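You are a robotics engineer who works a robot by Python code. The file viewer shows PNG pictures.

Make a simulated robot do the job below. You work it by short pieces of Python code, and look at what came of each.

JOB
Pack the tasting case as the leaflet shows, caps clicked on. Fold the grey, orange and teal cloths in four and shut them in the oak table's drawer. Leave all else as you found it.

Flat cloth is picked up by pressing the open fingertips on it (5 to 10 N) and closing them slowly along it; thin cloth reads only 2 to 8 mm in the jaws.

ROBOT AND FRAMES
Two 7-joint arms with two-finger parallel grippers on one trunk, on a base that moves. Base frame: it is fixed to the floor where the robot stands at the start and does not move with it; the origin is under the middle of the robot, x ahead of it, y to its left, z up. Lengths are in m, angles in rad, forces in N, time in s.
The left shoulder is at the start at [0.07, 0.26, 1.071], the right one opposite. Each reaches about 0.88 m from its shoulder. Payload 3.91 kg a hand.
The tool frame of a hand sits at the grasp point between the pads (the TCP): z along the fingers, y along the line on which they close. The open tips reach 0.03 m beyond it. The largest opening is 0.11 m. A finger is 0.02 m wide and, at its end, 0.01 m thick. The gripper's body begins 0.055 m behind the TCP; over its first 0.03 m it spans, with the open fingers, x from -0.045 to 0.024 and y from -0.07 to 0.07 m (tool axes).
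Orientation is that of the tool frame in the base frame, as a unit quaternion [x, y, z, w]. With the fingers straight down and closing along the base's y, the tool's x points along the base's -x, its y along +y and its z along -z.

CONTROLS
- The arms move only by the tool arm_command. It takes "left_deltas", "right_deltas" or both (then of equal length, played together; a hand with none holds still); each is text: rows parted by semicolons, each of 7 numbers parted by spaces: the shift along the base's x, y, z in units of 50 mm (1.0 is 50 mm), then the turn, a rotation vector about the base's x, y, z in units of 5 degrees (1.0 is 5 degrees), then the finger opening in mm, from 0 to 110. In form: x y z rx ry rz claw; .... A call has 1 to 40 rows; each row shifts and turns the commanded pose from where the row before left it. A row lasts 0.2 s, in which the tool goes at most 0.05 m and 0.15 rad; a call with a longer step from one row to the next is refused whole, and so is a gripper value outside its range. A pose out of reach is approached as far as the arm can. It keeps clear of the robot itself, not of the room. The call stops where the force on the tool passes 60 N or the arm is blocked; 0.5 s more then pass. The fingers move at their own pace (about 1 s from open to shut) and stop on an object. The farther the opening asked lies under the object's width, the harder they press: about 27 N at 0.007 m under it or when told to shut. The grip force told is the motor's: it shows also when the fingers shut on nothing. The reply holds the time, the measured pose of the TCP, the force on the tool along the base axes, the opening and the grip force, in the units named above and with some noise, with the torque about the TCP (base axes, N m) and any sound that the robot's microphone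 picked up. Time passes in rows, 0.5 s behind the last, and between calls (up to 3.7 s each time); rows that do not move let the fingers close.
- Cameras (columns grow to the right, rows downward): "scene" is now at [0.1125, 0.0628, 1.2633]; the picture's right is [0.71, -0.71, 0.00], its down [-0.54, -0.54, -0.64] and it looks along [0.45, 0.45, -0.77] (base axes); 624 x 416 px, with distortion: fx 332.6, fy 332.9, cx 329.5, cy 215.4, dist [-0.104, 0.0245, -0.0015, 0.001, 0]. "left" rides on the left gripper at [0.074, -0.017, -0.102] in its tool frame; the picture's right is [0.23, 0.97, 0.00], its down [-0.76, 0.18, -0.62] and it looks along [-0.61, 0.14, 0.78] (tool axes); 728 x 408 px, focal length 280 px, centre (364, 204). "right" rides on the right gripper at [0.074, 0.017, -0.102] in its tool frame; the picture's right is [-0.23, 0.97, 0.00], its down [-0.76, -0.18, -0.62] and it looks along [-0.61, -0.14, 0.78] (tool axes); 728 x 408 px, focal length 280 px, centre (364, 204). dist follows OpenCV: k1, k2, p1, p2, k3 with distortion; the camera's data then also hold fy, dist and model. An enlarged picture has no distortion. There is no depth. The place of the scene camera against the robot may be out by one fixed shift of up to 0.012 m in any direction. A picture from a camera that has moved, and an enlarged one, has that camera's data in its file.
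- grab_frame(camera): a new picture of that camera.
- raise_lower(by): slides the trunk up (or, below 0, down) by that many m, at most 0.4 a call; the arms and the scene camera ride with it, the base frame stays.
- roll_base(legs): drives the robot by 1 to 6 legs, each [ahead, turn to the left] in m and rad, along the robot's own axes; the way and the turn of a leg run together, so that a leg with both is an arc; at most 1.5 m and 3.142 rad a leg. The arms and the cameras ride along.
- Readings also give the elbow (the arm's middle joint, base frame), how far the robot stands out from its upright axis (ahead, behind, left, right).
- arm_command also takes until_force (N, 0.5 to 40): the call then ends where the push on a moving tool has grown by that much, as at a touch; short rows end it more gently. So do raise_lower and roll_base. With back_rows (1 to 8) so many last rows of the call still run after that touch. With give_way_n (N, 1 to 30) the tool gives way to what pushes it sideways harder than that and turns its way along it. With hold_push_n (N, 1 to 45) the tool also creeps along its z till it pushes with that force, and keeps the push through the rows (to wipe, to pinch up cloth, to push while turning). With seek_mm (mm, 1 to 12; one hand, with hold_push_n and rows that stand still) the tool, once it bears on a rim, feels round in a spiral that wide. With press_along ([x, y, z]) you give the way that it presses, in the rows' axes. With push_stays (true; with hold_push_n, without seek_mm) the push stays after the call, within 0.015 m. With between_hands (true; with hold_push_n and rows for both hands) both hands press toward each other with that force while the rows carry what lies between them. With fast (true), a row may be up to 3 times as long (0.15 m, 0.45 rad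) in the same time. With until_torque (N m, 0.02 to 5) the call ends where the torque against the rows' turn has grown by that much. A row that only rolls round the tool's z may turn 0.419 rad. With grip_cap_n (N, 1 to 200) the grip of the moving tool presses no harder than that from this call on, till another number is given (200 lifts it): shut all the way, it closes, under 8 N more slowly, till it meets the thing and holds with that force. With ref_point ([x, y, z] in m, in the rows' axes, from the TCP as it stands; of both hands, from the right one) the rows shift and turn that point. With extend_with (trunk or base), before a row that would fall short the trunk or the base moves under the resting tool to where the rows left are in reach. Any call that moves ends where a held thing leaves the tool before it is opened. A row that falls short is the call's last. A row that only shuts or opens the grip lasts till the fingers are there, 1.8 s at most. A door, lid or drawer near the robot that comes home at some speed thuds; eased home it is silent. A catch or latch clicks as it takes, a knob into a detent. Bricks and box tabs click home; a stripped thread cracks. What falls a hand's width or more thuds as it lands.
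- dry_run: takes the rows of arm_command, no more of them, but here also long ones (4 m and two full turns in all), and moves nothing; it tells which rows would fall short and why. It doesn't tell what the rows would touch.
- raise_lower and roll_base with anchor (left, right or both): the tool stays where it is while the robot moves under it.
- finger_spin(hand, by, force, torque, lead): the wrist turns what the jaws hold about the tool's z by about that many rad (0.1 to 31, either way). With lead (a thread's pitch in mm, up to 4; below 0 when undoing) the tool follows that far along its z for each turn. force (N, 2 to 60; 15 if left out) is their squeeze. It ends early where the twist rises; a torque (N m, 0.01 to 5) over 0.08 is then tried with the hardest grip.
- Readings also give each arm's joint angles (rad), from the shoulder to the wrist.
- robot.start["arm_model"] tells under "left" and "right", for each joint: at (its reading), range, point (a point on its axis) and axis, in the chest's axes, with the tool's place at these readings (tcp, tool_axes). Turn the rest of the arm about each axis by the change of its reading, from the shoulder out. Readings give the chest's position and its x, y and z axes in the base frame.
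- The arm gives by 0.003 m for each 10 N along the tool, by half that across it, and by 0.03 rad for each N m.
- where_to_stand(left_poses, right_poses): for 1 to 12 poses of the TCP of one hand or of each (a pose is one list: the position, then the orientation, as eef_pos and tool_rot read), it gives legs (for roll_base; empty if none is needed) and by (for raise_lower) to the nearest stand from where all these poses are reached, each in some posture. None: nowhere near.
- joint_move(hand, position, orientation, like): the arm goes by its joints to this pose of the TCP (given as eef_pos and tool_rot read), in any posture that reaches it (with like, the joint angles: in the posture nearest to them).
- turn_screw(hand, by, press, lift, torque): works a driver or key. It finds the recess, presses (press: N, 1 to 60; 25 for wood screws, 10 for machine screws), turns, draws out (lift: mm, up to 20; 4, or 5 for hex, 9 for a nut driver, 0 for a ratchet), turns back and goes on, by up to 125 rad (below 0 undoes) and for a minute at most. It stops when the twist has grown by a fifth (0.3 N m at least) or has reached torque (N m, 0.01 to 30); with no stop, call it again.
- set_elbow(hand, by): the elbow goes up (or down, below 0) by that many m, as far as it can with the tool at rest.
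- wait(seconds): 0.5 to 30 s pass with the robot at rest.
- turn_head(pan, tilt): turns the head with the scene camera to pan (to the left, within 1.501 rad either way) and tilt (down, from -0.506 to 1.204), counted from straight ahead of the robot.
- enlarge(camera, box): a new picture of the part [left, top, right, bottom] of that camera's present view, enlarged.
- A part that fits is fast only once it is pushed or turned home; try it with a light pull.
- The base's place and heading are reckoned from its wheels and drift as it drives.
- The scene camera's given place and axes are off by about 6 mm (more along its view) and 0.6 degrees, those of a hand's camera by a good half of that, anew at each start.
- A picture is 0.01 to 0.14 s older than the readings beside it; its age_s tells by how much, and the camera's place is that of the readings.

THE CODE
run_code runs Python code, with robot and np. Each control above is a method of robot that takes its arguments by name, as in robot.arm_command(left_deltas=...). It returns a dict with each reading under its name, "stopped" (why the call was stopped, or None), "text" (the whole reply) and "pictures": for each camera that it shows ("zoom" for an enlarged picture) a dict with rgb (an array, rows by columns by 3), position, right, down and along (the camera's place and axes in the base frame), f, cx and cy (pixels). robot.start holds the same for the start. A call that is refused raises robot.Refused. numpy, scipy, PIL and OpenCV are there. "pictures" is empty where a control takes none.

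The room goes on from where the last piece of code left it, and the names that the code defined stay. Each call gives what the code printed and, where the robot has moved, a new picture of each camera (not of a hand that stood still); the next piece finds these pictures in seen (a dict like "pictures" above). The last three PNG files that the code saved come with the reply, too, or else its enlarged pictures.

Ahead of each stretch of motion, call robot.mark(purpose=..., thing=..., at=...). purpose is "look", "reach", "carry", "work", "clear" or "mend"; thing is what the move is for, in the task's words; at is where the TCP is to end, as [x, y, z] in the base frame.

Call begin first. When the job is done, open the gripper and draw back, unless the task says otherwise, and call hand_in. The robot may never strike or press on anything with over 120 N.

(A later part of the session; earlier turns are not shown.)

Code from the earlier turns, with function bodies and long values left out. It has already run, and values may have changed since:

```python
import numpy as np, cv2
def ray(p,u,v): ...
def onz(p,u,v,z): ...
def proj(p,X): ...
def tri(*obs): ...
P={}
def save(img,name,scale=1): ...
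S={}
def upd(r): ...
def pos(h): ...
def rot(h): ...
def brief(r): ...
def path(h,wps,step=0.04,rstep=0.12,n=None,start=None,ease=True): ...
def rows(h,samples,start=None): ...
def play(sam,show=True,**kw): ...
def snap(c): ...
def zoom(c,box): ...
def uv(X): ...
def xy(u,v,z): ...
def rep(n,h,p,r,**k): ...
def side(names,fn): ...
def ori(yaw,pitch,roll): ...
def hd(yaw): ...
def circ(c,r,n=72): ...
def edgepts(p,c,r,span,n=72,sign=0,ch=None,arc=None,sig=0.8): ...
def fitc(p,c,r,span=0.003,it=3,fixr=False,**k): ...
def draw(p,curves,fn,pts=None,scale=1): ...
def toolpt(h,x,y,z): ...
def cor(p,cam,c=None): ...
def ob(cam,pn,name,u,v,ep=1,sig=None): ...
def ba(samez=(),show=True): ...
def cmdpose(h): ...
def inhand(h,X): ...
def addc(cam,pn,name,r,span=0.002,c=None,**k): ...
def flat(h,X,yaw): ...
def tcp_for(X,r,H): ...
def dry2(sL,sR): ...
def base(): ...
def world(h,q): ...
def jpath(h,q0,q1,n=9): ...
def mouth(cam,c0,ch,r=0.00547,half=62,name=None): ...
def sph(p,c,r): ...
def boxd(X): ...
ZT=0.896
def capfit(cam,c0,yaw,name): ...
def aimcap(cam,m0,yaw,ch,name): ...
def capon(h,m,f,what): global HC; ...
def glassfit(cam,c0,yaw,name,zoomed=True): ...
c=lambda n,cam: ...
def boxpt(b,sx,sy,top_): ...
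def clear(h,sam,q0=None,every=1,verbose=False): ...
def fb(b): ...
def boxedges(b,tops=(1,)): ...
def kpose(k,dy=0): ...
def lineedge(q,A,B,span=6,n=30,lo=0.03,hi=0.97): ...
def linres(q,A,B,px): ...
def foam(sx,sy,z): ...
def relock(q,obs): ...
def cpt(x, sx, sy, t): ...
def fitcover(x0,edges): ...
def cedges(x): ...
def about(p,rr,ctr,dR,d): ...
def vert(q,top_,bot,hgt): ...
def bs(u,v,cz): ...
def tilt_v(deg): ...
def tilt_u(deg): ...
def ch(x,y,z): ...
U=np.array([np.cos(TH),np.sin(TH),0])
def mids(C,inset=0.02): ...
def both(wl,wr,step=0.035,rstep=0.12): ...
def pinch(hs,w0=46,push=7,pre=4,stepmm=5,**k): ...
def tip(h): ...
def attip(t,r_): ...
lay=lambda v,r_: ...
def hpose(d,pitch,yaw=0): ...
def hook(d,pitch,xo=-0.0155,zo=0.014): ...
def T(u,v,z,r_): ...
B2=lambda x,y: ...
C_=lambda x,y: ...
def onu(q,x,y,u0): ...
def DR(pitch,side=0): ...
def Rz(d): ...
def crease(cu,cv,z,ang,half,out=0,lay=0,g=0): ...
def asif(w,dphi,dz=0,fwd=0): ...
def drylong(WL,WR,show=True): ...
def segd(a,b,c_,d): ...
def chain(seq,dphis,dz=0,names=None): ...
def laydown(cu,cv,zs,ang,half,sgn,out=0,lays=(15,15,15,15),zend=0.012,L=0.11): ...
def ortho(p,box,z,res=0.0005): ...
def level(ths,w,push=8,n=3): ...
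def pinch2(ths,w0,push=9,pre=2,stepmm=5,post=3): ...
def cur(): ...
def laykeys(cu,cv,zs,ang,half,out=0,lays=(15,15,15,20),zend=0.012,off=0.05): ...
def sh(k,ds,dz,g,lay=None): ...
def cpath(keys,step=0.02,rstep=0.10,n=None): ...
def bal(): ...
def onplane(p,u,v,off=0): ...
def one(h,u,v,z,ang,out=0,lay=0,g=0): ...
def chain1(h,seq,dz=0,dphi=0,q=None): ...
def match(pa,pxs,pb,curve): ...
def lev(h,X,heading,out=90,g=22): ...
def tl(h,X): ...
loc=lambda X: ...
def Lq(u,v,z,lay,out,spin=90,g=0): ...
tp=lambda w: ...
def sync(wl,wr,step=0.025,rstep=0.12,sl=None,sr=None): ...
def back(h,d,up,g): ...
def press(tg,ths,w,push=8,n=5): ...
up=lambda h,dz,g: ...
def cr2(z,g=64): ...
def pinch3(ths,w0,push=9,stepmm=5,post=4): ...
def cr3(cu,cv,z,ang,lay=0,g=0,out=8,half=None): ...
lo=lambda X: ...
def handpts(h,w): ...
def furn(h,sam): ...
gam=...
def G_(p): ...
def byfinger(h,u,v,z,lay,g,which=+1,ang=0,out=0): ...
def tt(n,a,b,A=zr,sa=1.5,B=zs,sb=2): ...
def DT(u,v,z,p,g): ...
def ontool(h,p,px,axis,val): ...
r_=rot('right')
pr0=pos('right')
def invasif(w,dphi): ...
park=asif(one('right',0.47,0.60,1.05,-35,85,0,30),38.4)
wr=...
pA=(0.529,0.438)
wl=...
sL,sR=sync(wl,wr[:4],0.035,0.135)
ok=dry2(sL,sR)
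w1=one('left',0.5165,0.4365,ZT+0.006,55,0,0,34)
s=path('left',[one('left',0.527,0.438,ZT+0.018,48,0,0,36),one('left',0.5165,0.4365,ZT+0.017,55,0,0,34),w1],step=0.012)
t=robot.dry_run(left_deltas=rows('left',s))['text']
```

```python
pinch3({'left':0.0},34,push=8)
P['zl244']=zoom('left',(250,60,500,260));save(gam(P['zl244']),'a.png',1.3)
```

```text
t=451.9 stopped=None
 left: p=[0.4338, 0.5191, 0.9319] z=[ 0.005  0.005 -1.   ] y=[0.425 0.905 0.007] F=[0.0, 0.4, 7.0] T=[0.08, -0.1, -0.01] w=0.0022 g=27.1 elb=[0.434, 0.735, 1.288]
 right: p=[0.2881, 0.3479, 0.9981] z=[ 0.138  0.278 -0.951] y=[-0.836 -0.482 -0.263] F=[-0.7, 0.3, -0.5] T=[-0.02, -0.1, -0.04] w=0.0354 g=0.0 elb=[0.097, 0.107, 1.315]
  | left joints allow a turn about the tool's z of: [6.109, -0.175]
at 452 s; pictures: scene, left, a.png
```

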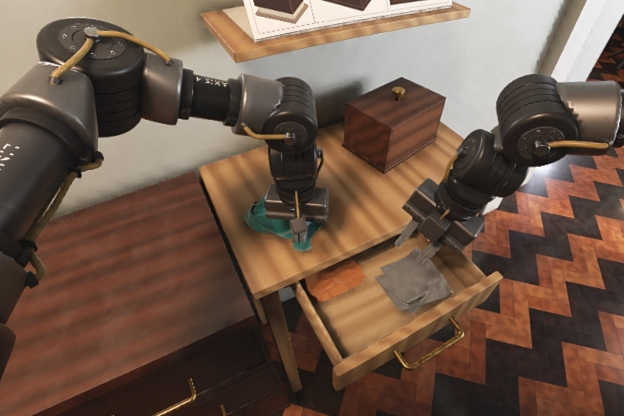

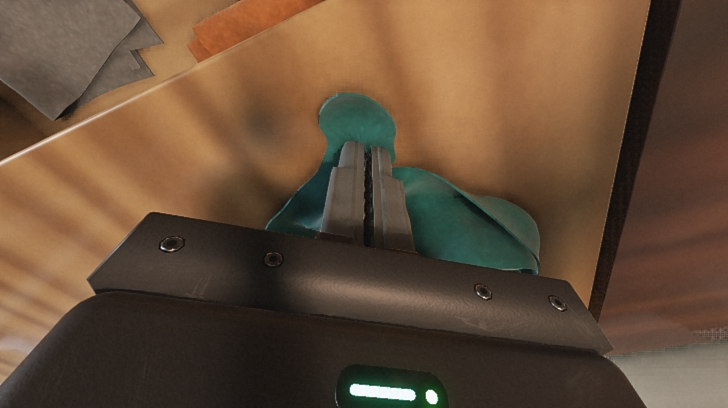

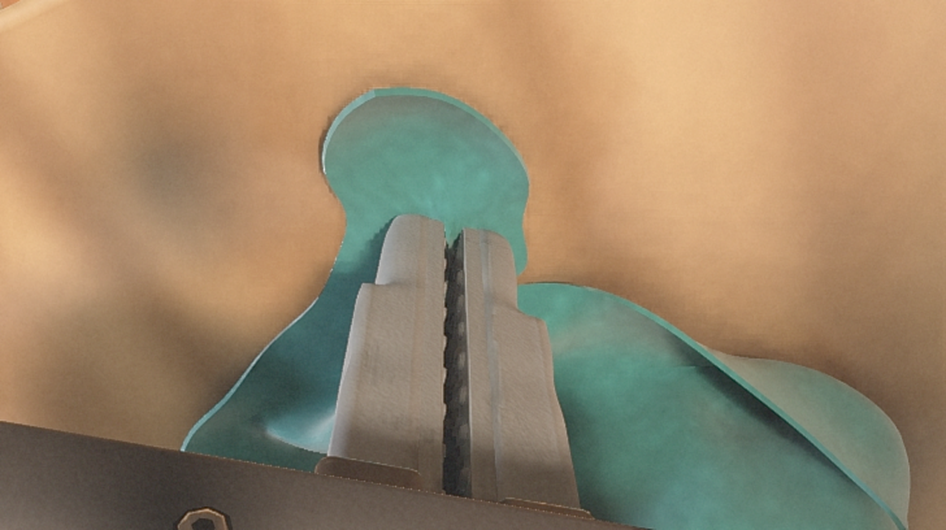

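```python
wl=[one('left',0.522,0.437,0.98,52,0,0,0),one('left',0.52,0.44,1.12,35,5,3,0),one('left',0.495,0.44,1.275,8,14,5,0)]
wr=[one('right',0.345,0.30,0.99,-8,26,13,33),one('right',0.335,0.30,1.025,-45,50,8,30),park]
sL,sR=sync(wl,wr,0.028,0.135);print(len(sL));ok=dry2(sL,sR);clear('left',sL,every=2);furn('right',sR)
if ok:
    robot.mark(purpose='carry',thing='teal cloth',at=wl[-1][0].tolist())
    play({'left':sL,'right':sR})
    P['s245']=snap('scene');P['r245']=snap('right')
```

```text
17
every row is in reach
left least shelf clearance (np.float64(0.058), 'p6', 4)
right {'table': (0.103, 0), 'panel': (0.101, 16), 'fwall': (0.124, 0), 'lwall': (0.197, 16), 'rwall': (0.184, 12), 'cab': (0.28, 0)}
t=455.8 stopped=None
 left: p=[0.4071, 0.5246, 1.3012] z=[ 0.149 -0.196 -0.969] y=[0.95  0.302 0.085] F=[-0.3, -0.3, -0.2] T=[0.04, -0.05, 0.03] w=0.0022 g=27.0 elb=[0.324, 0.823, 1.54]
 right: p=[0.2482, 0.3668, 1.0524] z=[ 0.892  0.444 -0.087] y=[-0.445  0.896  0.007] F=[-0.5, -0.1, -0.4] T=[-0.02, -0.07, -0.05] w=0.0294 g=0.0 elb=[-0.115, 0.046, 1.095]
  | left joints allow a turn about the tool's z of: [5.411, -0.873]
  | right joints allow a turn about the tool's z of: [2.094, -3.84]
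at 457 s; pictures: scene, right, left
```

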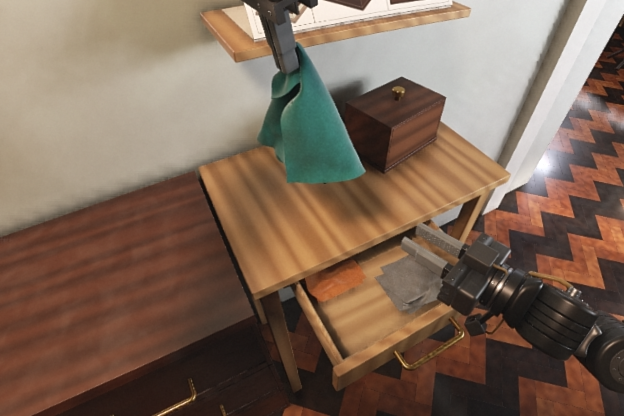

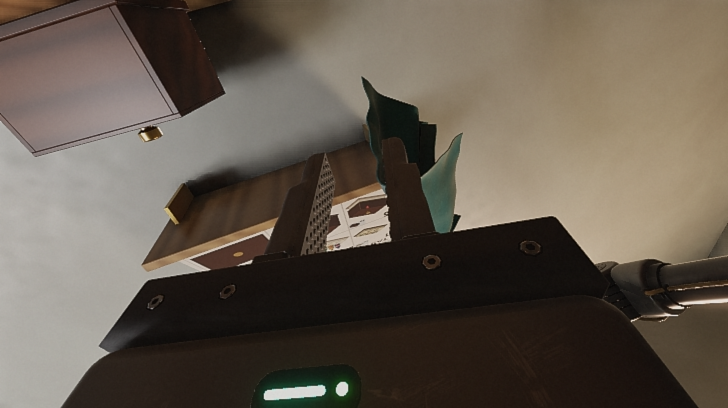

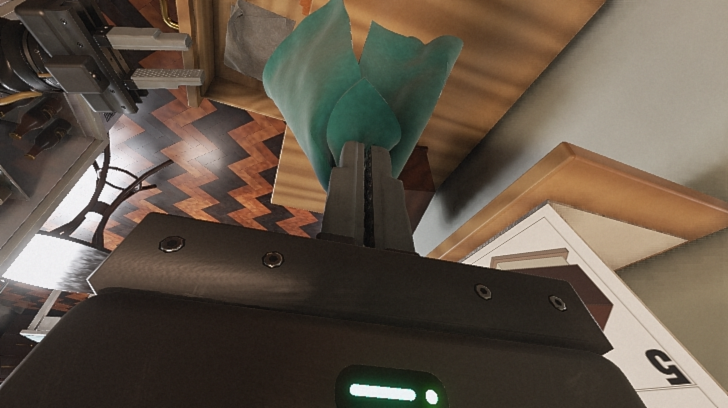

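```python
P['zs245']=zoom('scene',(235,30,385,195));P['zr245']=zoom('right',(330,60,500,250));P['zl245']=zoom('left',(250,0,480,200))
save(gam(P['zs245']),'c.png',1.7);save(gam(P['zr245']),'a.png',1.5);save(gam(P['zl245']),'b.png',1.5)
```

```text
at 457 s; pictures: c.png, a.png, b.png
```

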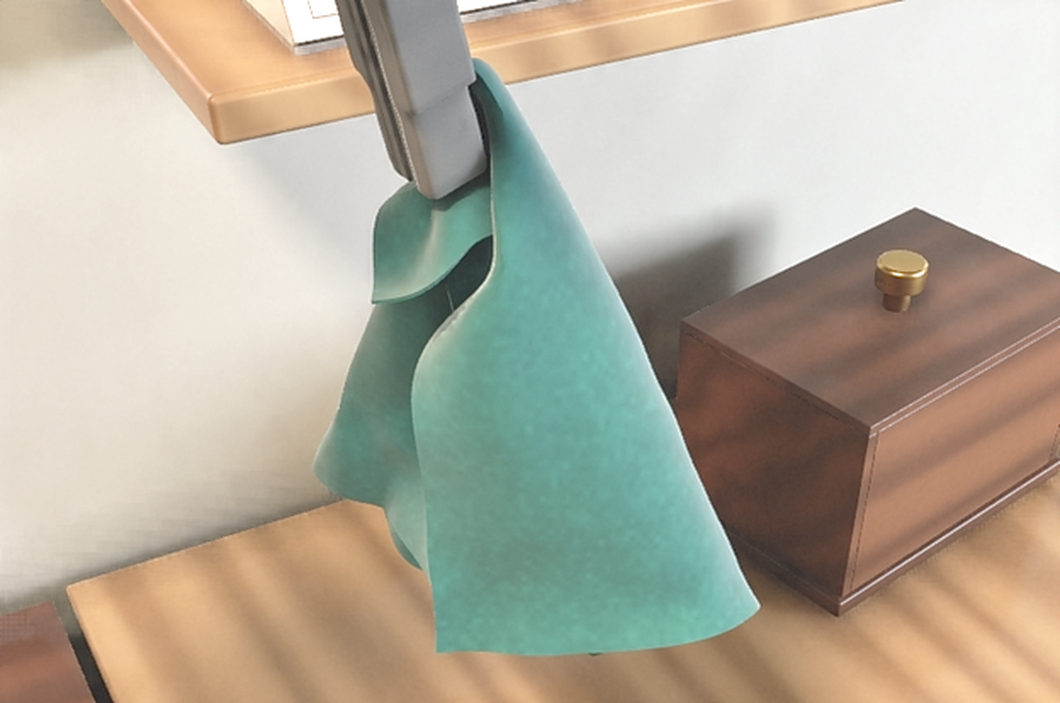

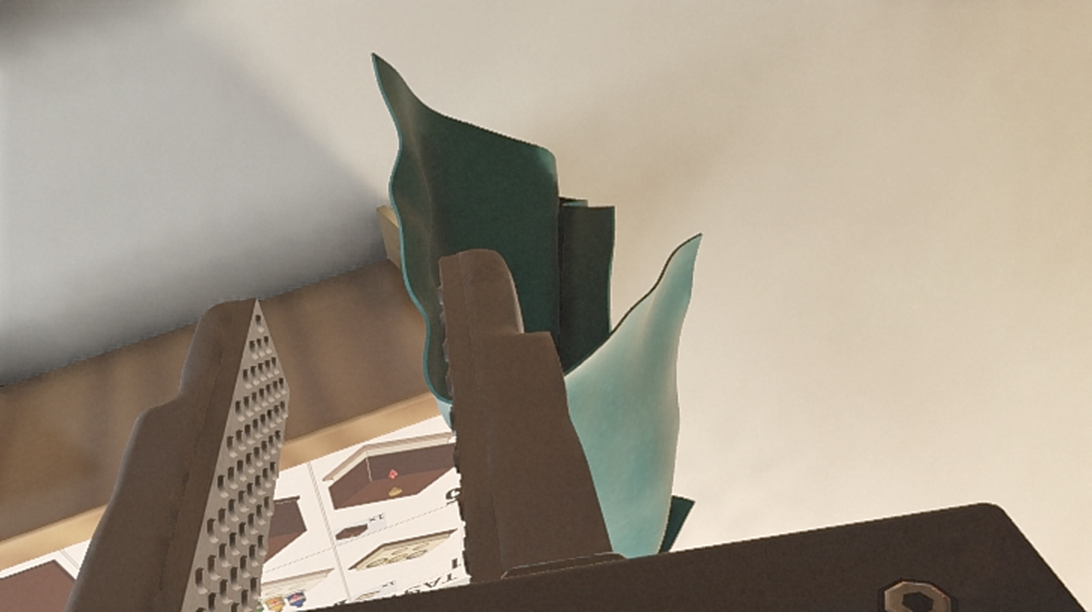

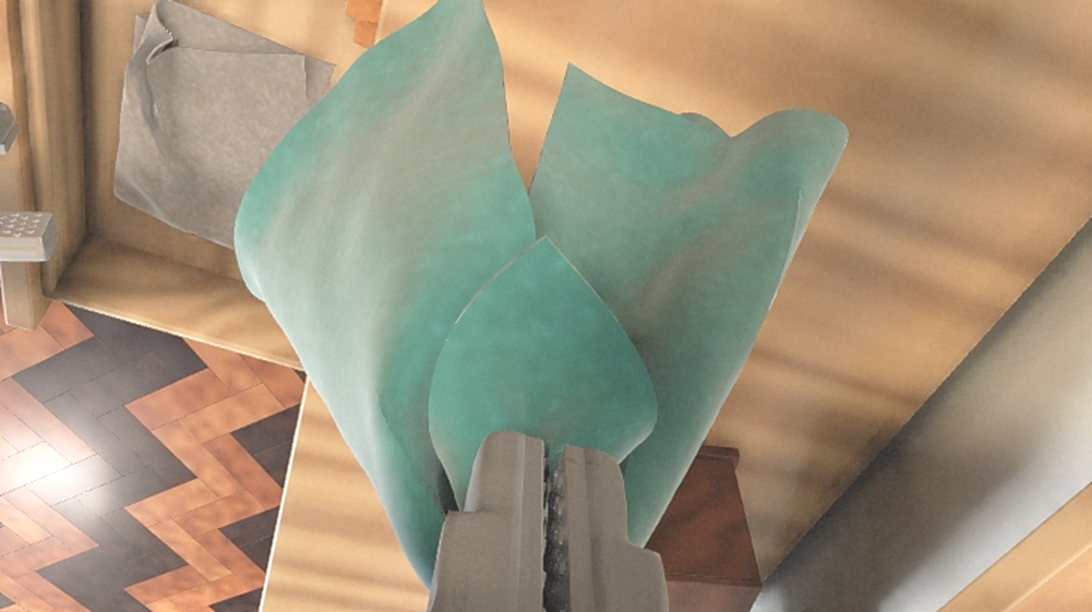

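```python
zs=c('zs245','scene');zr=c('zr245','right');zl=c('zl245','left')
tL=tip('left');print('left tip',uv(tL).round(3))
loc=lambda X:uv(X-tL).round(3)
XB,e=tri((zs,437/1.7,652/1.7),(zr,701/1.5,234/1.5));print('B',loc(XB),e,np.linalg.norm(XB-tL))
XC,e=tri((zs,594/1.7,655/1.7),(zr,373/1.5,53/1.5));print('C',loc(XC),e,np.linalg.norm(XC-tL))
XD,e=tri((zl,569/1.5,63/1.5),(zr,614/1.5,207/1.5));print('D',loc(XD),e,np.linalg.norm(XD-tL))
XA,e=tri((zl,545/1.5,237/1.5),(zs,373/1.7,302/1.7));print('A',loc(XA),e,np.linalg.norm(XA-tL))
match(zs,np.array([(480,653),(530,654),(600,652),(700,638)])/1.7,zr,np.array([(701,234),(670,260),(650,292),(612,335),(566,375),(520,410)])/1.5)
match(zs,np.array([(433,600),(425,500),(413,400)])/1.7,zr,np.array([(701,234),(690,300),(680,400),(670,500),(660,550)])/1.5)
match(zl,np.array([(620,90),(680,114),(730,137)])/1.5,zr,np.array([(614,207),(590,206),(562,205)])/1.5);
```

```text
left tip [0.495 0.44  1.272]
B [-0.026  0.03  -0.158] [0.0018, 0.0018] 0.16267178104115426
C [ 0.019 -0.058 -0.237] [0.0015, 0.0015] 0.24436005085830456
D [ 0.008  0.014 -0.163] [0.0002, 0.0002] 0.163268810634093
A [-0.008  0.029 -0.032] [0.0016, 0.0016] 0.044459404206653654
[282. 384.] -> [459. 163.] [-0.035  0.018 -0.159] [0.0, 0.0]
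[312. 385.] -> [442. 181.] [-0.045  0.003 -0.157] [0.0, 0.0]
[353. 384.] -> [418. 212.] [-0.06  -0.017 -0.154] [0.0001, 0.0001]
[412. 375.] -> [371. 255.] [-0.075 -0.049 -0.149] [0.0001, 0.0001]
[255. 353.] -> [463. 183.] [-0.021  0.028 -0.14 ] [0.0, 0.0]
[250. 294.] -> [456. 242.] [-0.015  0.025 -0.102] [0.0001, 0.0001]
[243. 235.] -> [451. 289.] [-0.01   0.023 -0.068] [0.0, 0.0]
[413.  60.] -> [396. 137.] [ 0.024  0.013 -0.159] [0.0, 0.0]
[453.  76.] -> [386. 137.] [ 0.041  0.015 -0.155] [0.0, 0.0]
[487.  91.] -> [377. 137.] [ 0.057  0.015 -0.151] [0.0, 0.0]
at 457 s; pictures: none, as the robot has not moved
```

```python
robot.mark(purpose='carry',thing='teal cloth',at=xy(0.56,0.74,1.33).tolist())
rL0=rot('left');tL0=tip('left')
r=robot.roll_base(legs=[[0,0.663]]);upd(r);brief(r);print(S['robot x, y, heading'],uv(tip('left')),uv(tip('right')))
yawL=np.degrees((rot('left')*rL0.inv()).as_rotvec()[2]);print(yawL)
dY=48
wL=T(0.56,0.735,1.30,Rz(dY)*rL0)+(0.,)
Dn=tp(wL)+Rz(dY).apply(XD-tL0);hD=2+dY
def levp(X,heading,pitchup,g): return lev('right',X,heading,90+pitchup,g)
fD=levp(Dn,hD,35,24);ax=fD[1].apply([0,0,1]);print(uv(ax))
pre=levp(Dn-0.04*ax-[0,0,0.012],hD,35,24);fin=levp(Dn+0.027*ax,hD,35,24)
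chain1('left',[wL]);chain1('right',[pre,fin])
sL,sR=sync([wL],[pre],0.03);ok=dry2(sL+[wL],sR+[fin]);furn('right',sR+[fin])
```

```text
t=459.5 stopped=None
 left: p=[0.3802, 0.8608, 1.3009] z=[ 0.236 -0.065 -0.97 ] y=[0.571 0.816 0.084] F=[-0.1, -0.6, -0.1] T=[0.09, -0.02, -0.01] w=0.0022 g=27.1 elb=[0.1321, 1.047, 1.54]
 right: p=[0.3493, 0.6393, 1.0524] z=[ 0.435  0.896 -0.088] y=[-0.899  0.437  0.008] F=[-0.8, -0.1, -0.7] T=[0.07, -0.09, -0.12] w=0.0294 g=0.1 elb=[0.259, 0.164, 1.094]
[-0.1007, 0.6515, 0.201] [0.5292 0.7795 1.2718] [0.4715 0.594  1.0498]
37.3998180609068
[0.5265 0.6275 0.5736]
0 err 0.00 m 0.23 [ 2.49  0.09 -2.    1.43 -1.24  0.74  2.28] elbow [0.31 0.93 1.55] wrist [0.51 0.75 1.51]
0 err 0.01 m 0.66 [ 0.66  0.34 -1.46  1.81  0.81  0.16  0.58] elbow [0.32 0.31 0.97] wrist [0.42 0.59 0.98]
1 err 0.00 m 0.63 [ 0.77  0.23 -1.4   1.74  0.75  0.05  0.62] elbow [0.36 0.35 0.99] wrist [0.45 0.63 1.03]
every row is in reach
right {'table': (0.04, 4), 'panel': (0.121, 0), 'fwall': (0.129, 0), 'lwall': (0.101, 1), 'rwall': (0.356, 0), 'cab': (0.026, 7)}
at 460 s; pictures: scene, right, left
```

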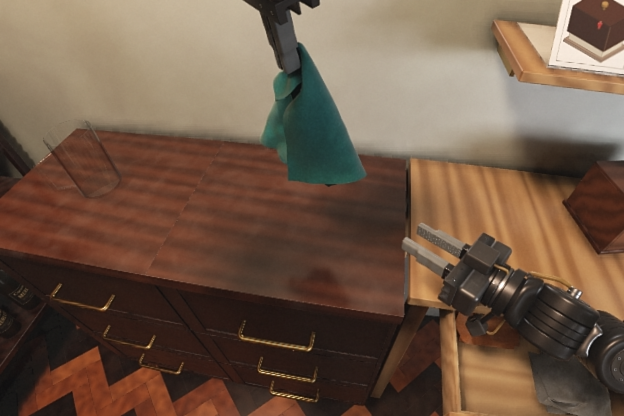

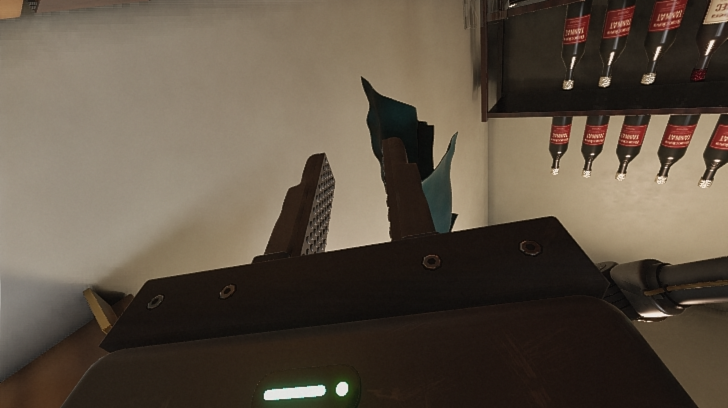

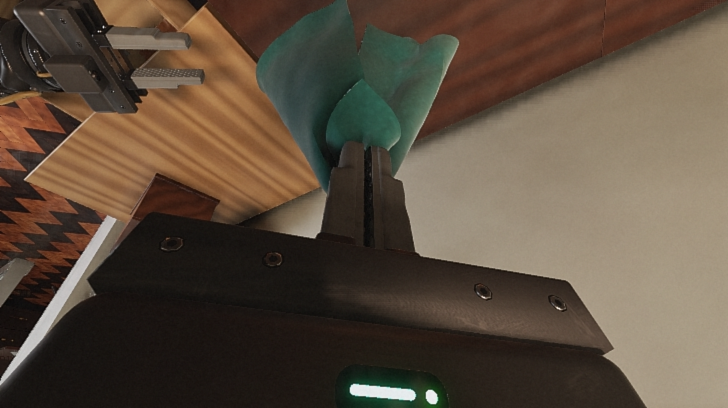

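```python
wL=T(0.555,0.735,1.35,Rz(dY)*rL0)+(0.,)
Dn=tp(wL)+Rz(dY).apply(XD-tL0)
fD=levp(Dn,hD,32,24);ax=fD[1].apply([0,0,1])
pre=levp(Dn-0.035*ax-[0,0,0.014],hD,32,24);fin=levp(Dn+0.027*ax,hD,32,24)
chain1('left',[wL]);chain1('right',[pre,fin])
sL,sR=sync([wL],[pre],0.03);ok=dry2(sL+[wL],sR+[fin]);furn('right',sR+[fin])
if ok:
    robot.mark(purpose='reach',thing='teal cloth',at=fin[0].tolist())
    play({'left':sL,'right':sR})
    robot.wait(seconds=0.8)
    P['zr246']=zoom('right',(270,40,470,260));P['zl246']=zoom('left',(250,0,480,200))
    save(gam(P['zr246']),'a.png',1.5);save(gam(P['zl246']),'b.png',1.5)
```

```text
0 err 0.01 m 0.20 [ 2.59  0.02 -2.09  1.29 -1.26  0.91  2.16] elbow [0.29 0.91 1.57] wrist [0.5  0.75 1.56]
0 err 0.00 m 0.53 [ 0.74  0.37 -1.43  1.98  0.76 -0.06  0.54] elbow [0.34 0.3  0.99] wrist [0.41 0.58 1.04]
1 err 0.00 m 0.63 [ 0.85  0.25 -1.38  1.89  0.7  -0.16  0.6 ] elbow [0.38 0.34 1.01] wrist [0.45 0.62 1.09]
every row is in reach
right {'table': (0.072, 3), 'panel': (0.124, 0), 'fwall': (0.133, 0), 'lwall': (0.113, 0), 'rwall': (0.357, 0), 'cab': (0.068, 3)}
t=465.5 stopped=None
 left: p=[0.4131, 0.8205, 1.3785] z=[ 0.248 -0.018 -0.969] y=[0.408 0.909 0.088] F=[0.0, -0.3, -0.5] T=[0.04, -0.01, -0.02] w=0.0022 g=26.7 elb=[0.125, 0.944, 1.569]
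 right: p=[0.3852, 0.7867, 1.139] z=[0.425 0.734 0.53 ] y=[-0.865  0.501  0.   ] F=[-0.6, 0.1, -0.3] T=[0.01, -0.01, -0.11] w=0.0235 g=0.0 elb=[0.284, 0.357, 0.987]
  | left joints allow a turn about the tool's z of: [5.585, -0.873]
  | right joints allow a turn about the tool's z of: [2.618, -3.665]
at 467 s; pictures: scene, right, left, a.png, b.png
```

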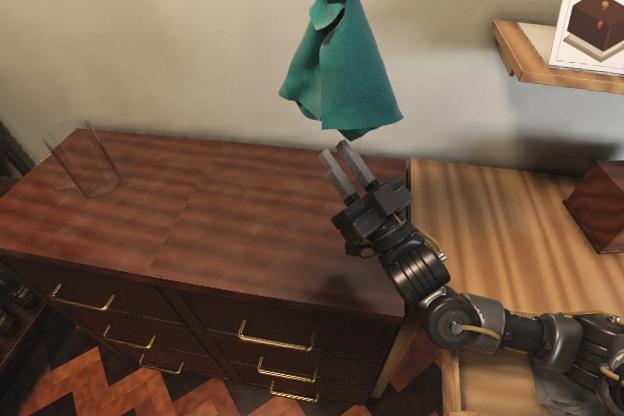

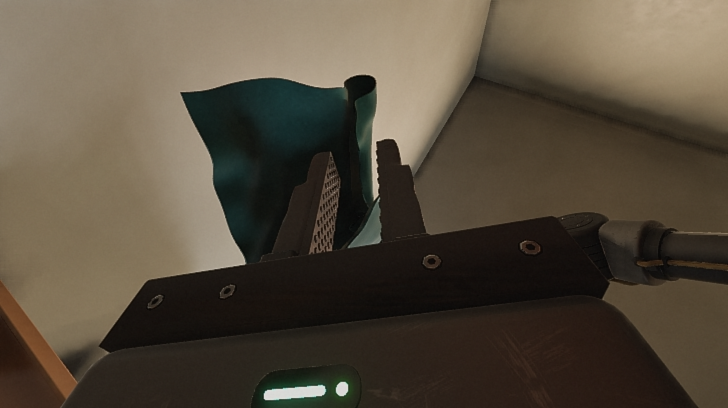

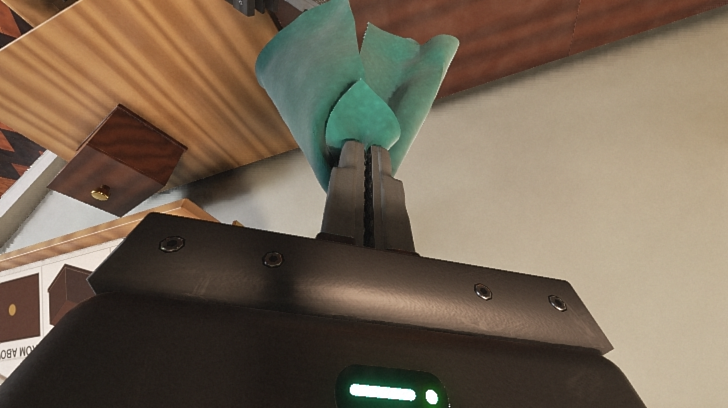

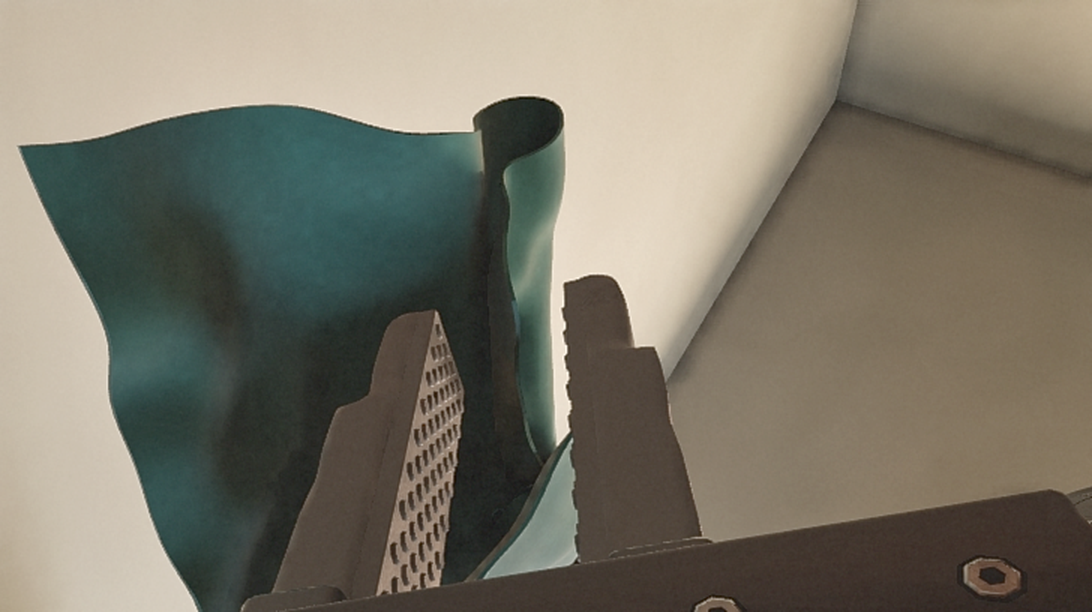

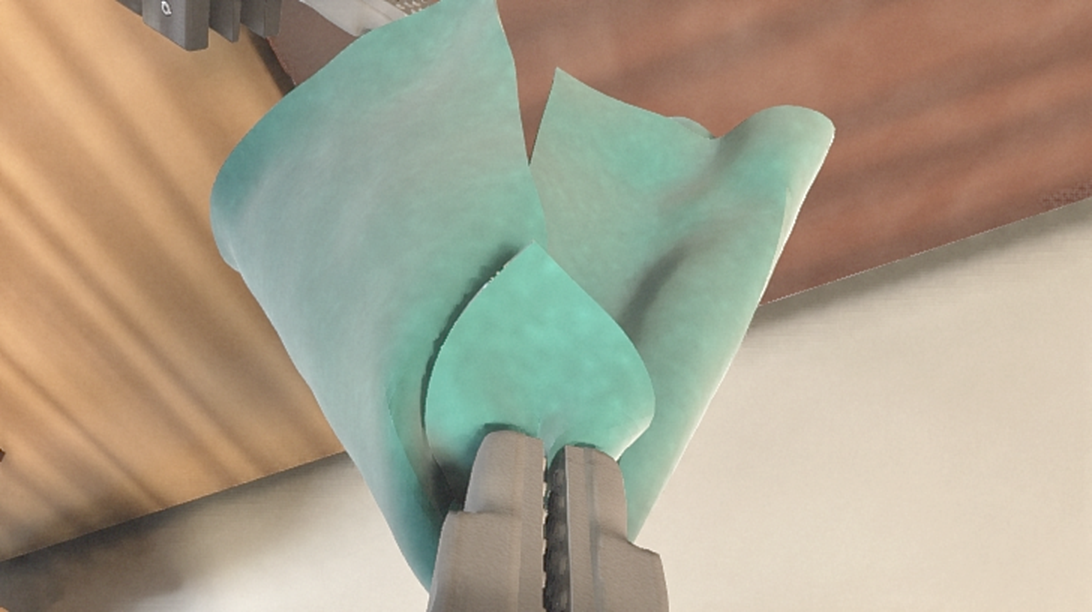

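```python
zr=c('zr246','right');zl=c('zl246','left')
loc=lambda X:tl('right',X)
match(zl,np.array([(556,68),(610,96),(665,117)])/1.5,zr,np.array([(545,462),(528,440),(518,350),(514,300),(507,250),(510,200),(505,172),(530,152),(560,130)])/1.5)
print('pred',tl('right',Dn),proj(zr,Dn)*1.5)
P['zs246']=zoom('scene',(270,60,410,180));zs=c('zs246','scene');draw(zs,[np.array([Dn])],'c.png',scale=1.5);
X,e=tri((zr,572/1.5,432/1.5),(c('s245','scene'),0,0)) if False else (0,0)
Bn=tp(wL)+Rz(dY).apply(XB-tL0);print('B pred',tl('right',Bn))
```

```text
[371.  45.] -> [343. 210.] [-0.0164 -0.0023  0.0418] [0.0, 0.0]
[407.  64.] -> [340. 181.] [-0.0118 -0.0028  0.0578] [0.0001, 0.0001]
[443.  78.] -> [339. 150.] [-0.0055 -0.0021  0.0732] [0.0001, 0.0001]
pred [-0.0122 -0.0006  0.0419] [517.5432 299.2059]
B pred [-0.0343  0.017   0.0158]
at 467 s; pictures: c.png
```

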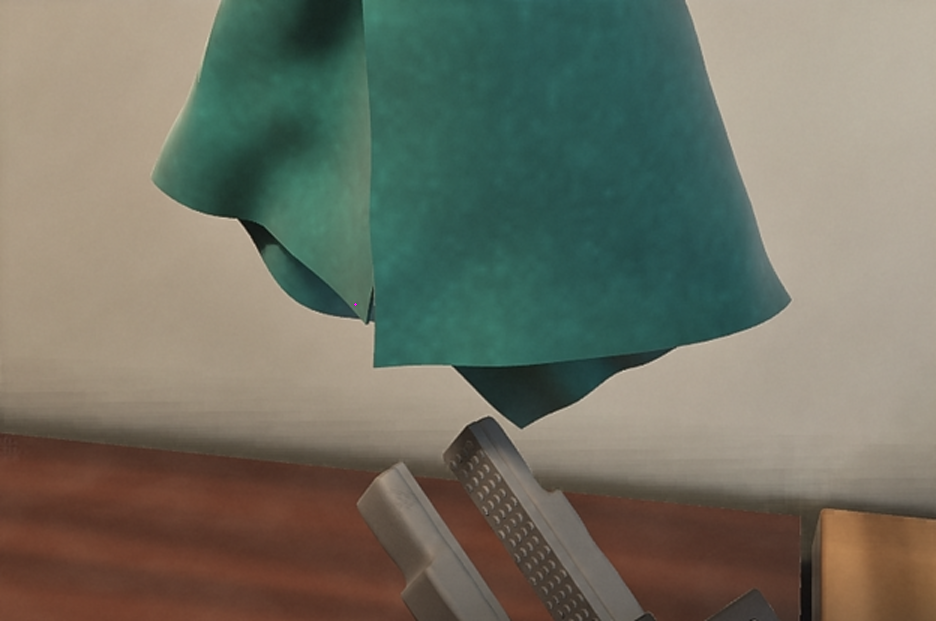

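```python
X,e=tri((zs,367/1.5,323/1.5),(zl,556/1.5,68/1.5),(zr,343,210));dD=tl('right',X);print(dD,e)
r_=rot('right');p1=pos('right')+r_.apply([dD[0],dD[1],dD[2]-0.008]);p2=pos('right')+r_.apply([dD[0]-0.001,dD[1],dD[2]+0.027])
s=path('right',[(p1,r_,22.),(p2,r_,22.)],step=0.016)
play({'right':s},show=False)
P['zs247']=zoom('scene',(280,70,390,170));save(P['zs247'],'c.png',1.5)
play({'right':[(p2,r_,0.)]*5})
P['zr247']=zoom('right',(270,40,470,260));save(gam(P['zr247']),'a.png',1.5)
```

```text
[-0.012  -0.0023  0.0374] [0.0022, 0.0029, 0.0019]
t=469.6 stopped=None
 left: p=[0.413, 0.8207, 1.3785] z=[ 0.248 -0.018 -0.969] y=[0.408 0.909 0.088] F=[0.0, -0.3, -0.4] T=[0.05, -0.01, -0.02] w=0.0022 g=27.1 elb=[0.125, 0.944, 1.569]
 right: p=[0.4113, 0.8276, 1.1846] z=[0.424 0.734 0.53 ] y=[-0.867  0.499  0.002] F=[-0.6, 0.1, -0.1] T=[-0.02, 0.0, -0.11] w=0.0019 g=27.7 elb=[0.31, 0.4, 1.009]
  | right joints allow a turn about the tool's z of: [2.618, -3.665]
at 470 s; pictures: scene, right, c.png, a.png
```

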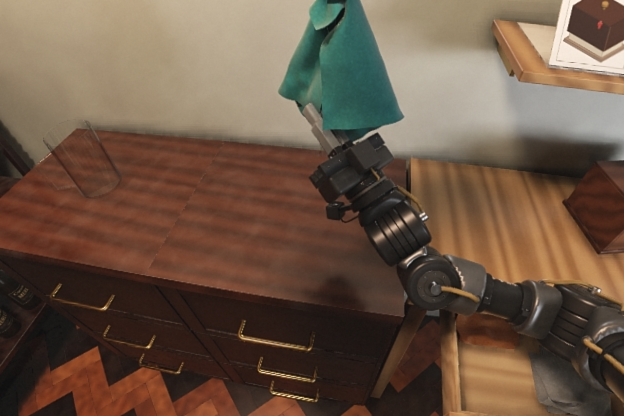

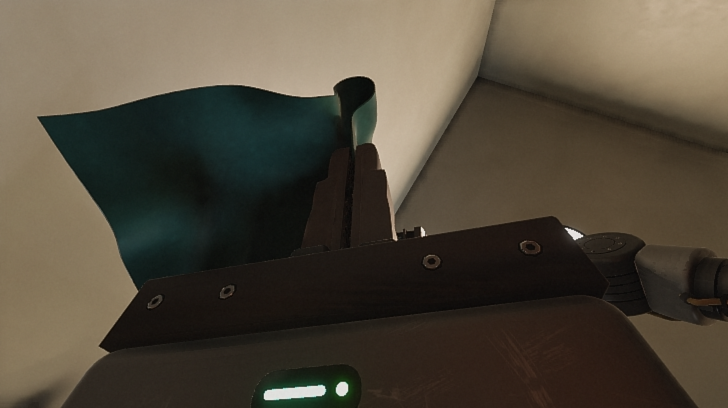

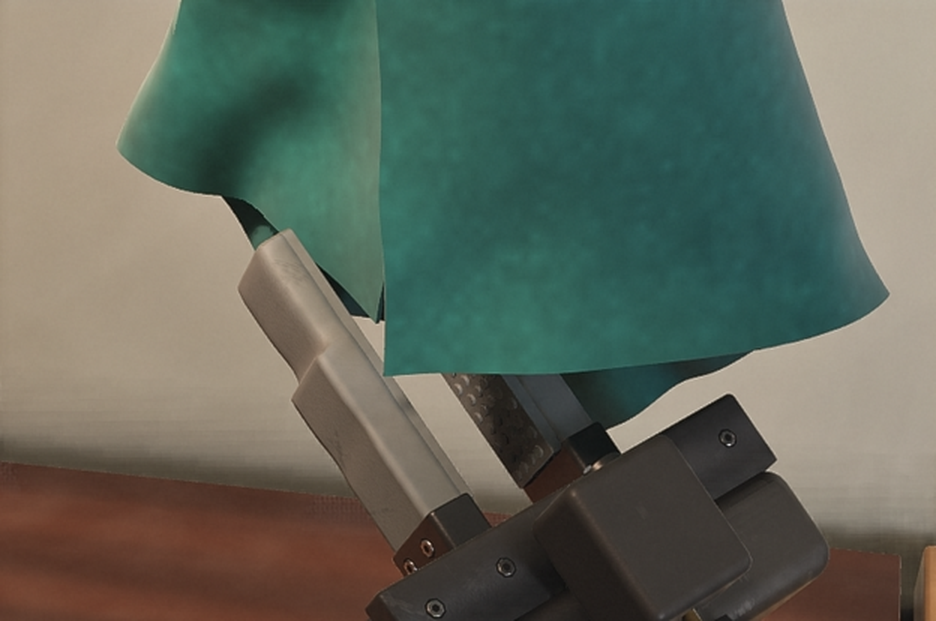

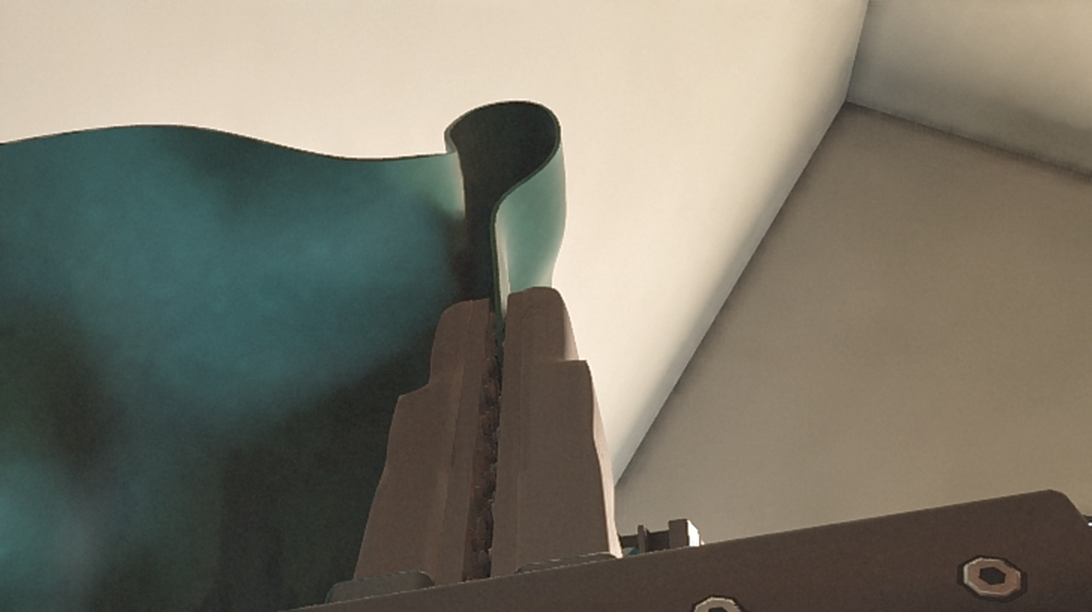

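```python
print(uv(tip('left')),uv(tip('right')))
rl=rot('left')
wl1=[T(0.57,0.79,1.335,rl)+(0.,),T(0.575,0.815,1.31,Rz(-5)*rl)+(0.,),T(0.575,0.825,1.29,Rz(-10)*rl)+(0.,)]
wr1=[one('right',0.535,0.725,1.225,-35,105,0,0),one('right',0.53,0.70,1.265,-28,75,0,0),one('right',0.535,0.695,1.30,-18,45,0,0)]
sL,sR=sync(wl1,wr1,0.03,0.13)
print([round(float(np.linalg.norm(tp(a)-tp(b))),3) for a,b in zip(sL,sR)])
e=sL[-1];oL=[(e[0],e[1],30.)]*3;oR=[sR[-1]]*3
wl2=[T(0.565,0.86,1.30,Rz(-10)*rl)+(30.,),one('left',0.51,0.90,1.23,40,50,0,28),one('left',0.485,0.87,1.14,38,88,0,26)]
wr2=[one('right',0.537,0.695,1.305,-15,40,0,0),one('right',0.55,0.71,1.315,-8,25,3,0),one('right',0.56,0.72,1.32,0,12,5,0)]
s2L,s2R=sync(wl2,wr2,0.035,0.13,sl=oL[-1],sr=oR[-1])
print(len(sL),len(s2L));chain1('left',wl1+wl2);chain1('right',wr1+wr2)
ok=dry2(sL+oL+s2L,sR+oR+s2R);clear('right',sR+s2R,every=2)
if ok:
    robot.mark(purpose='work',thing='teal cloth',at=s2R[-1][0].tolist())
    play({'left':sL+oL+s2L,'right':sR+oR+s2R})
    P['s248']=snap('scene');P['l248']=snap('left');P['r248']=snap('right')
```

```text
[0.5552 0.7357 1.3494] [0.5638 0.7641 1.2005]
[0.142, 0.13, 0.132, 0.127, 0.125, 0.125, 0.128, 0.13, 0.13, 0.13, 0.132, 0.135, 0.136]
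13 14
0 err 0.00 m 0.24 [ 2.58  0.13 -2.15  1.37 -1.22  0.85  2.13] elbow [0.29 0.95 1.56] wrist [0.52 0.8  1.55]
1 err 0.00 m 0.29 [ 2.55  0.22 -2.15  1.46 -1.17  0.79  2.07] elbow [0.3  0.99 1.56] wrist [0.52 0.83 1.52]
2 err 0.00 m 0.33 [ 2.52  0.28 -2.15  1.53 -1.13  0.74  2.02] elbow [0.3  1.01 1.55] wrist [0.53 0.85 1.5 ]
3 err 0.00 m 0.31 [ 2.56  0.34 -2.17  1.56 -1.16  0.76  1.96] elbow [0.29 1.03 1.55] wrist [0.52 0.88 1.51]
4 err 0.01 m 0.28 [ 2.45  1.1  -2.07  2.23 -0.7   0.21  2.02] elbow [0.2  1.25 1.4 ] wrist [0.4  1.03 1.37]
5 err 0.01 m 0.13 [ 1.67  1.31 -2.21  2.39  0.4  -0.06  1.2 ] elbow [0.19 1.28 1.25] wrist [0.35 1.04 1.15]
0 err 0.01 m 0.29 [ 1.06  0.5  -1.38  2.22  0.4  -0.56  0.88] elbow [0.4  0.26 1.09] wrist [0.41 0.55 1.17]
1 err 0.01 m 0.29 [ 1.8   0.64 -1.48  2.23 -0.5  -0.41  2.02] elbow [0.41 0.21 1.33] wrist [0.43 0.51 1.32]
2 err 0.01 m 0.56 [ 2.14  0.44 -1.53  1.8  -0.91  0.34  2.05] elbow [0.39 0.28 1.45] wrist [0.49 0.55 1.46]
3 err 0.00 m 0.51 [ 2.19  0.38 -1.57  1.69 -0.96  0.46  1.96] elbow [0.39 0.3  1.46] wrist [0.5  0.56 1.47]
4 err 0.01 m 0.40 [ 2.36  0.12 -1.8   1.35 -1.06  0.77  1.69] elbow [0.36 0.39 1.52] wrist [0.53 0.62 1.51]
5 err 0.01 m 0.24 [ 2.5  -0.16 -2.16  1.08 -1.    1.12  1.46] elbow [0.32 0.49 1.54] wrist [0.54 0.67 1.53]
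every row is in reach
right least shelf clearance (np.float64(0.13), 'p6', 14)
t=476.8 stopped=None
 left: p=[0.3059, 0.9605, 1.1416] z=[ 0.739 -0.672 -0.037] y=[0.673 0.74  0.007] F=[-0.1, -0.4, -0.1] T=[0.08, -0.02, 0.03] w=0.027 g=0.0 elb=[-0.037, 1.298, 1.245]
 right: p=[0.4254, 0.7988, 1.349] z=[ 0.052  0.221 -0.974] y=[-0.982 -0.167 -0.091] F=[-0.8, -0.4, -0.8] T=[0.08, -0.1, -0.07] w=0.0019 g=27.3 elb=[0.24, 0.544, 1.534]
  | left joints allow a turn about the tool's z of: [4.189, -1.745]
  | right joints allow a turn about the tool's z of: [1.92, -5.061]
at 479 s; pictures: scene, right, left
```

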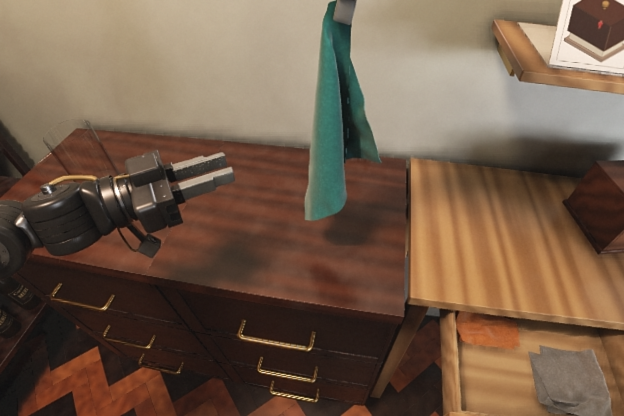

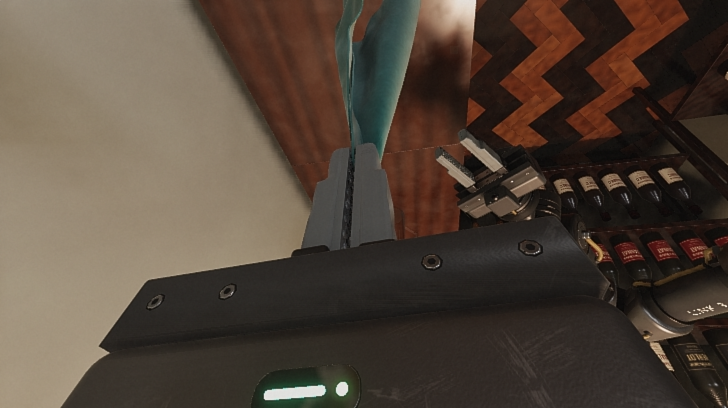

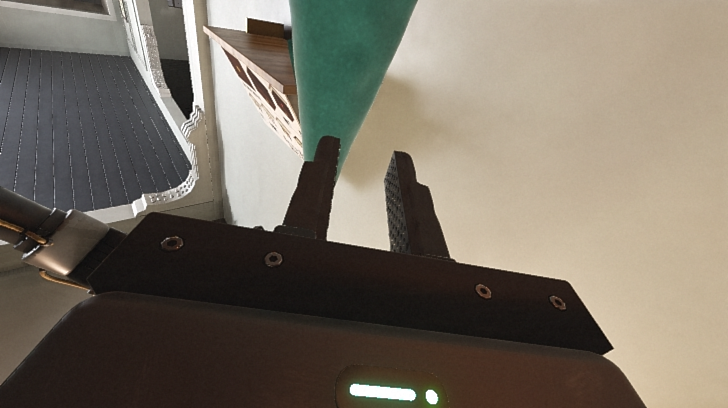

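```python
P['zs248']=zoom('scene',(270,0,420,230));save(gam(P['zs248']),'c.png',2)
P['zr248']=zoom('right',(300,0,450,170));save(gam(P['zr248']),'a.png',1.5)
```

```text
at 480 s; pictures: c.png, a.png
```

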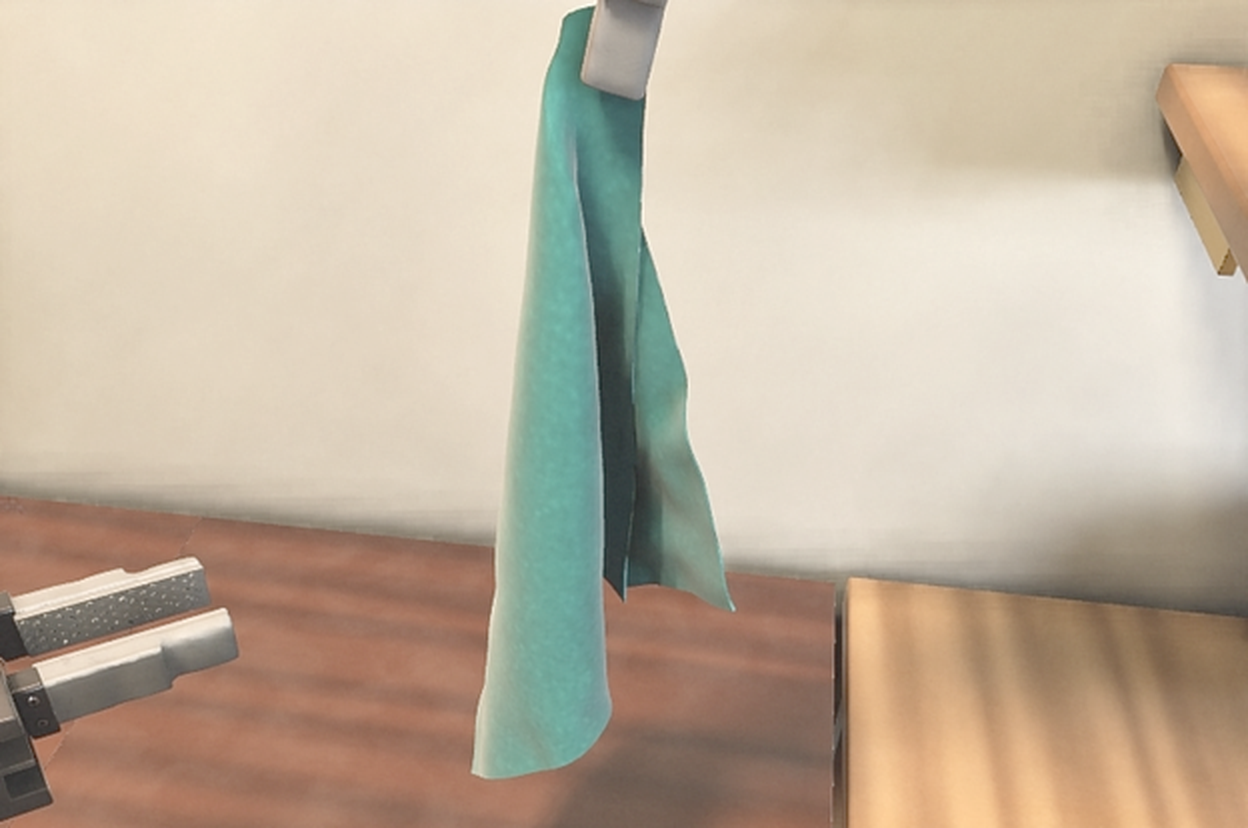

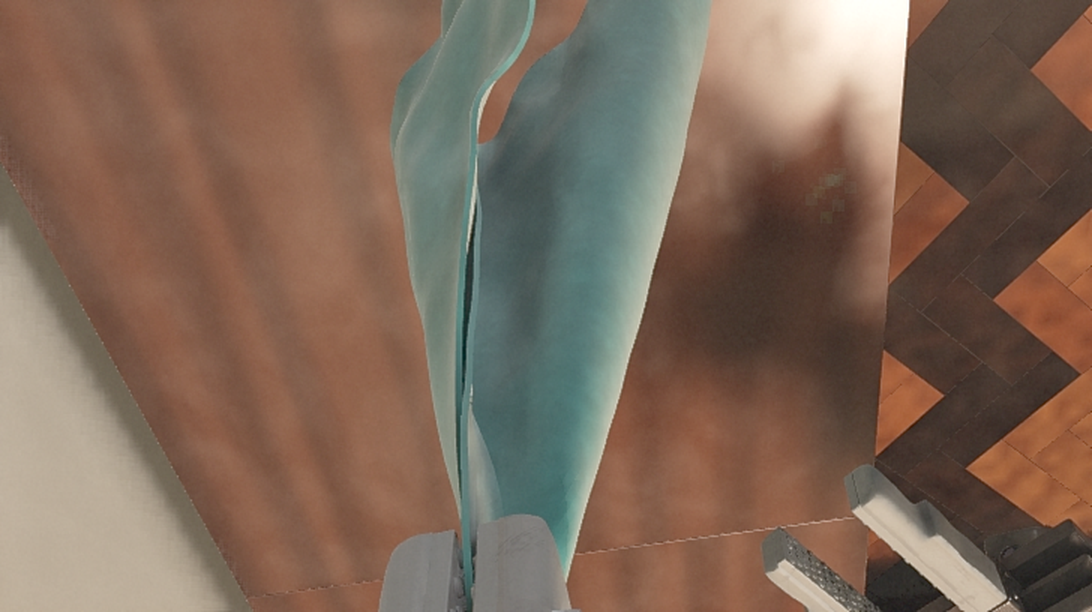

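```python
zs=c('zs248','scene');zr=c('zr248','right');tR=tip('right');rR0=rot('right')
loc=lambda X:uv(X-tR).round(3)
Xs=match(zs,np.array([(662,290),(688,385),(686,430),(705,490)])/2,zr,np.array([(468,600),(461,450),(463,300),(472,180),(476,105),(500,65),(527,30),(532,0)])/1.5)
X,e=tri((zs,625/2,600/2),(zr,480/1.5,143/1.5));print('C?',loc(X),e)
def onu(p,px,u0):
    o,d=ray(p,*px);return o+d*(u0-o@U)/(d@U)
for du in(-0.02,-0.01,0,0.01):
    X=onu(zs,(735/2,610/2),tR@U+du);print(du,'A',loc(X),np.linalg.norm(X-tR).round(3),'C',loc(onu(zs,(625/2,600/2),tR@U+du)))
```

```text
[331. 145.] -> [312. 149.] [ 0.    -0.02  -0.072] [0.0001, 0.0001]
[344. 192.] -> [335.  42.] [-0.007 -0.033 -0.106] [0.0, 0.0]
[343. 215.] -> [352.  14.] [-0.012 -0.034 -0.122] [0.0, 0.0]
[352. 245.] -> [355.   0.] [-0.013 -0.038 -0.146] [0.0066, 0.0066]
C? [ 0.014  0.004 -0.223] [0.017, 0.017]
-0.02 A [-0.02  -0.063 -0.204] 0.214 C [-0.02  -0.014 -0.204]
-0.01 A [-0.01  -0.063 -0.212] 0.222 C [-0.01  -0.013 -0.212]
0 A [-0.    -0.064 -0.22 ] 0.229 C [-0.    -0.012 -0.221]
0.01 A [ 0.01  -0.064 -0.229] 0.238 C [ 0.01  -0.012 -0.229]
at 480 s; pictures: none, as the robot has not moved
```

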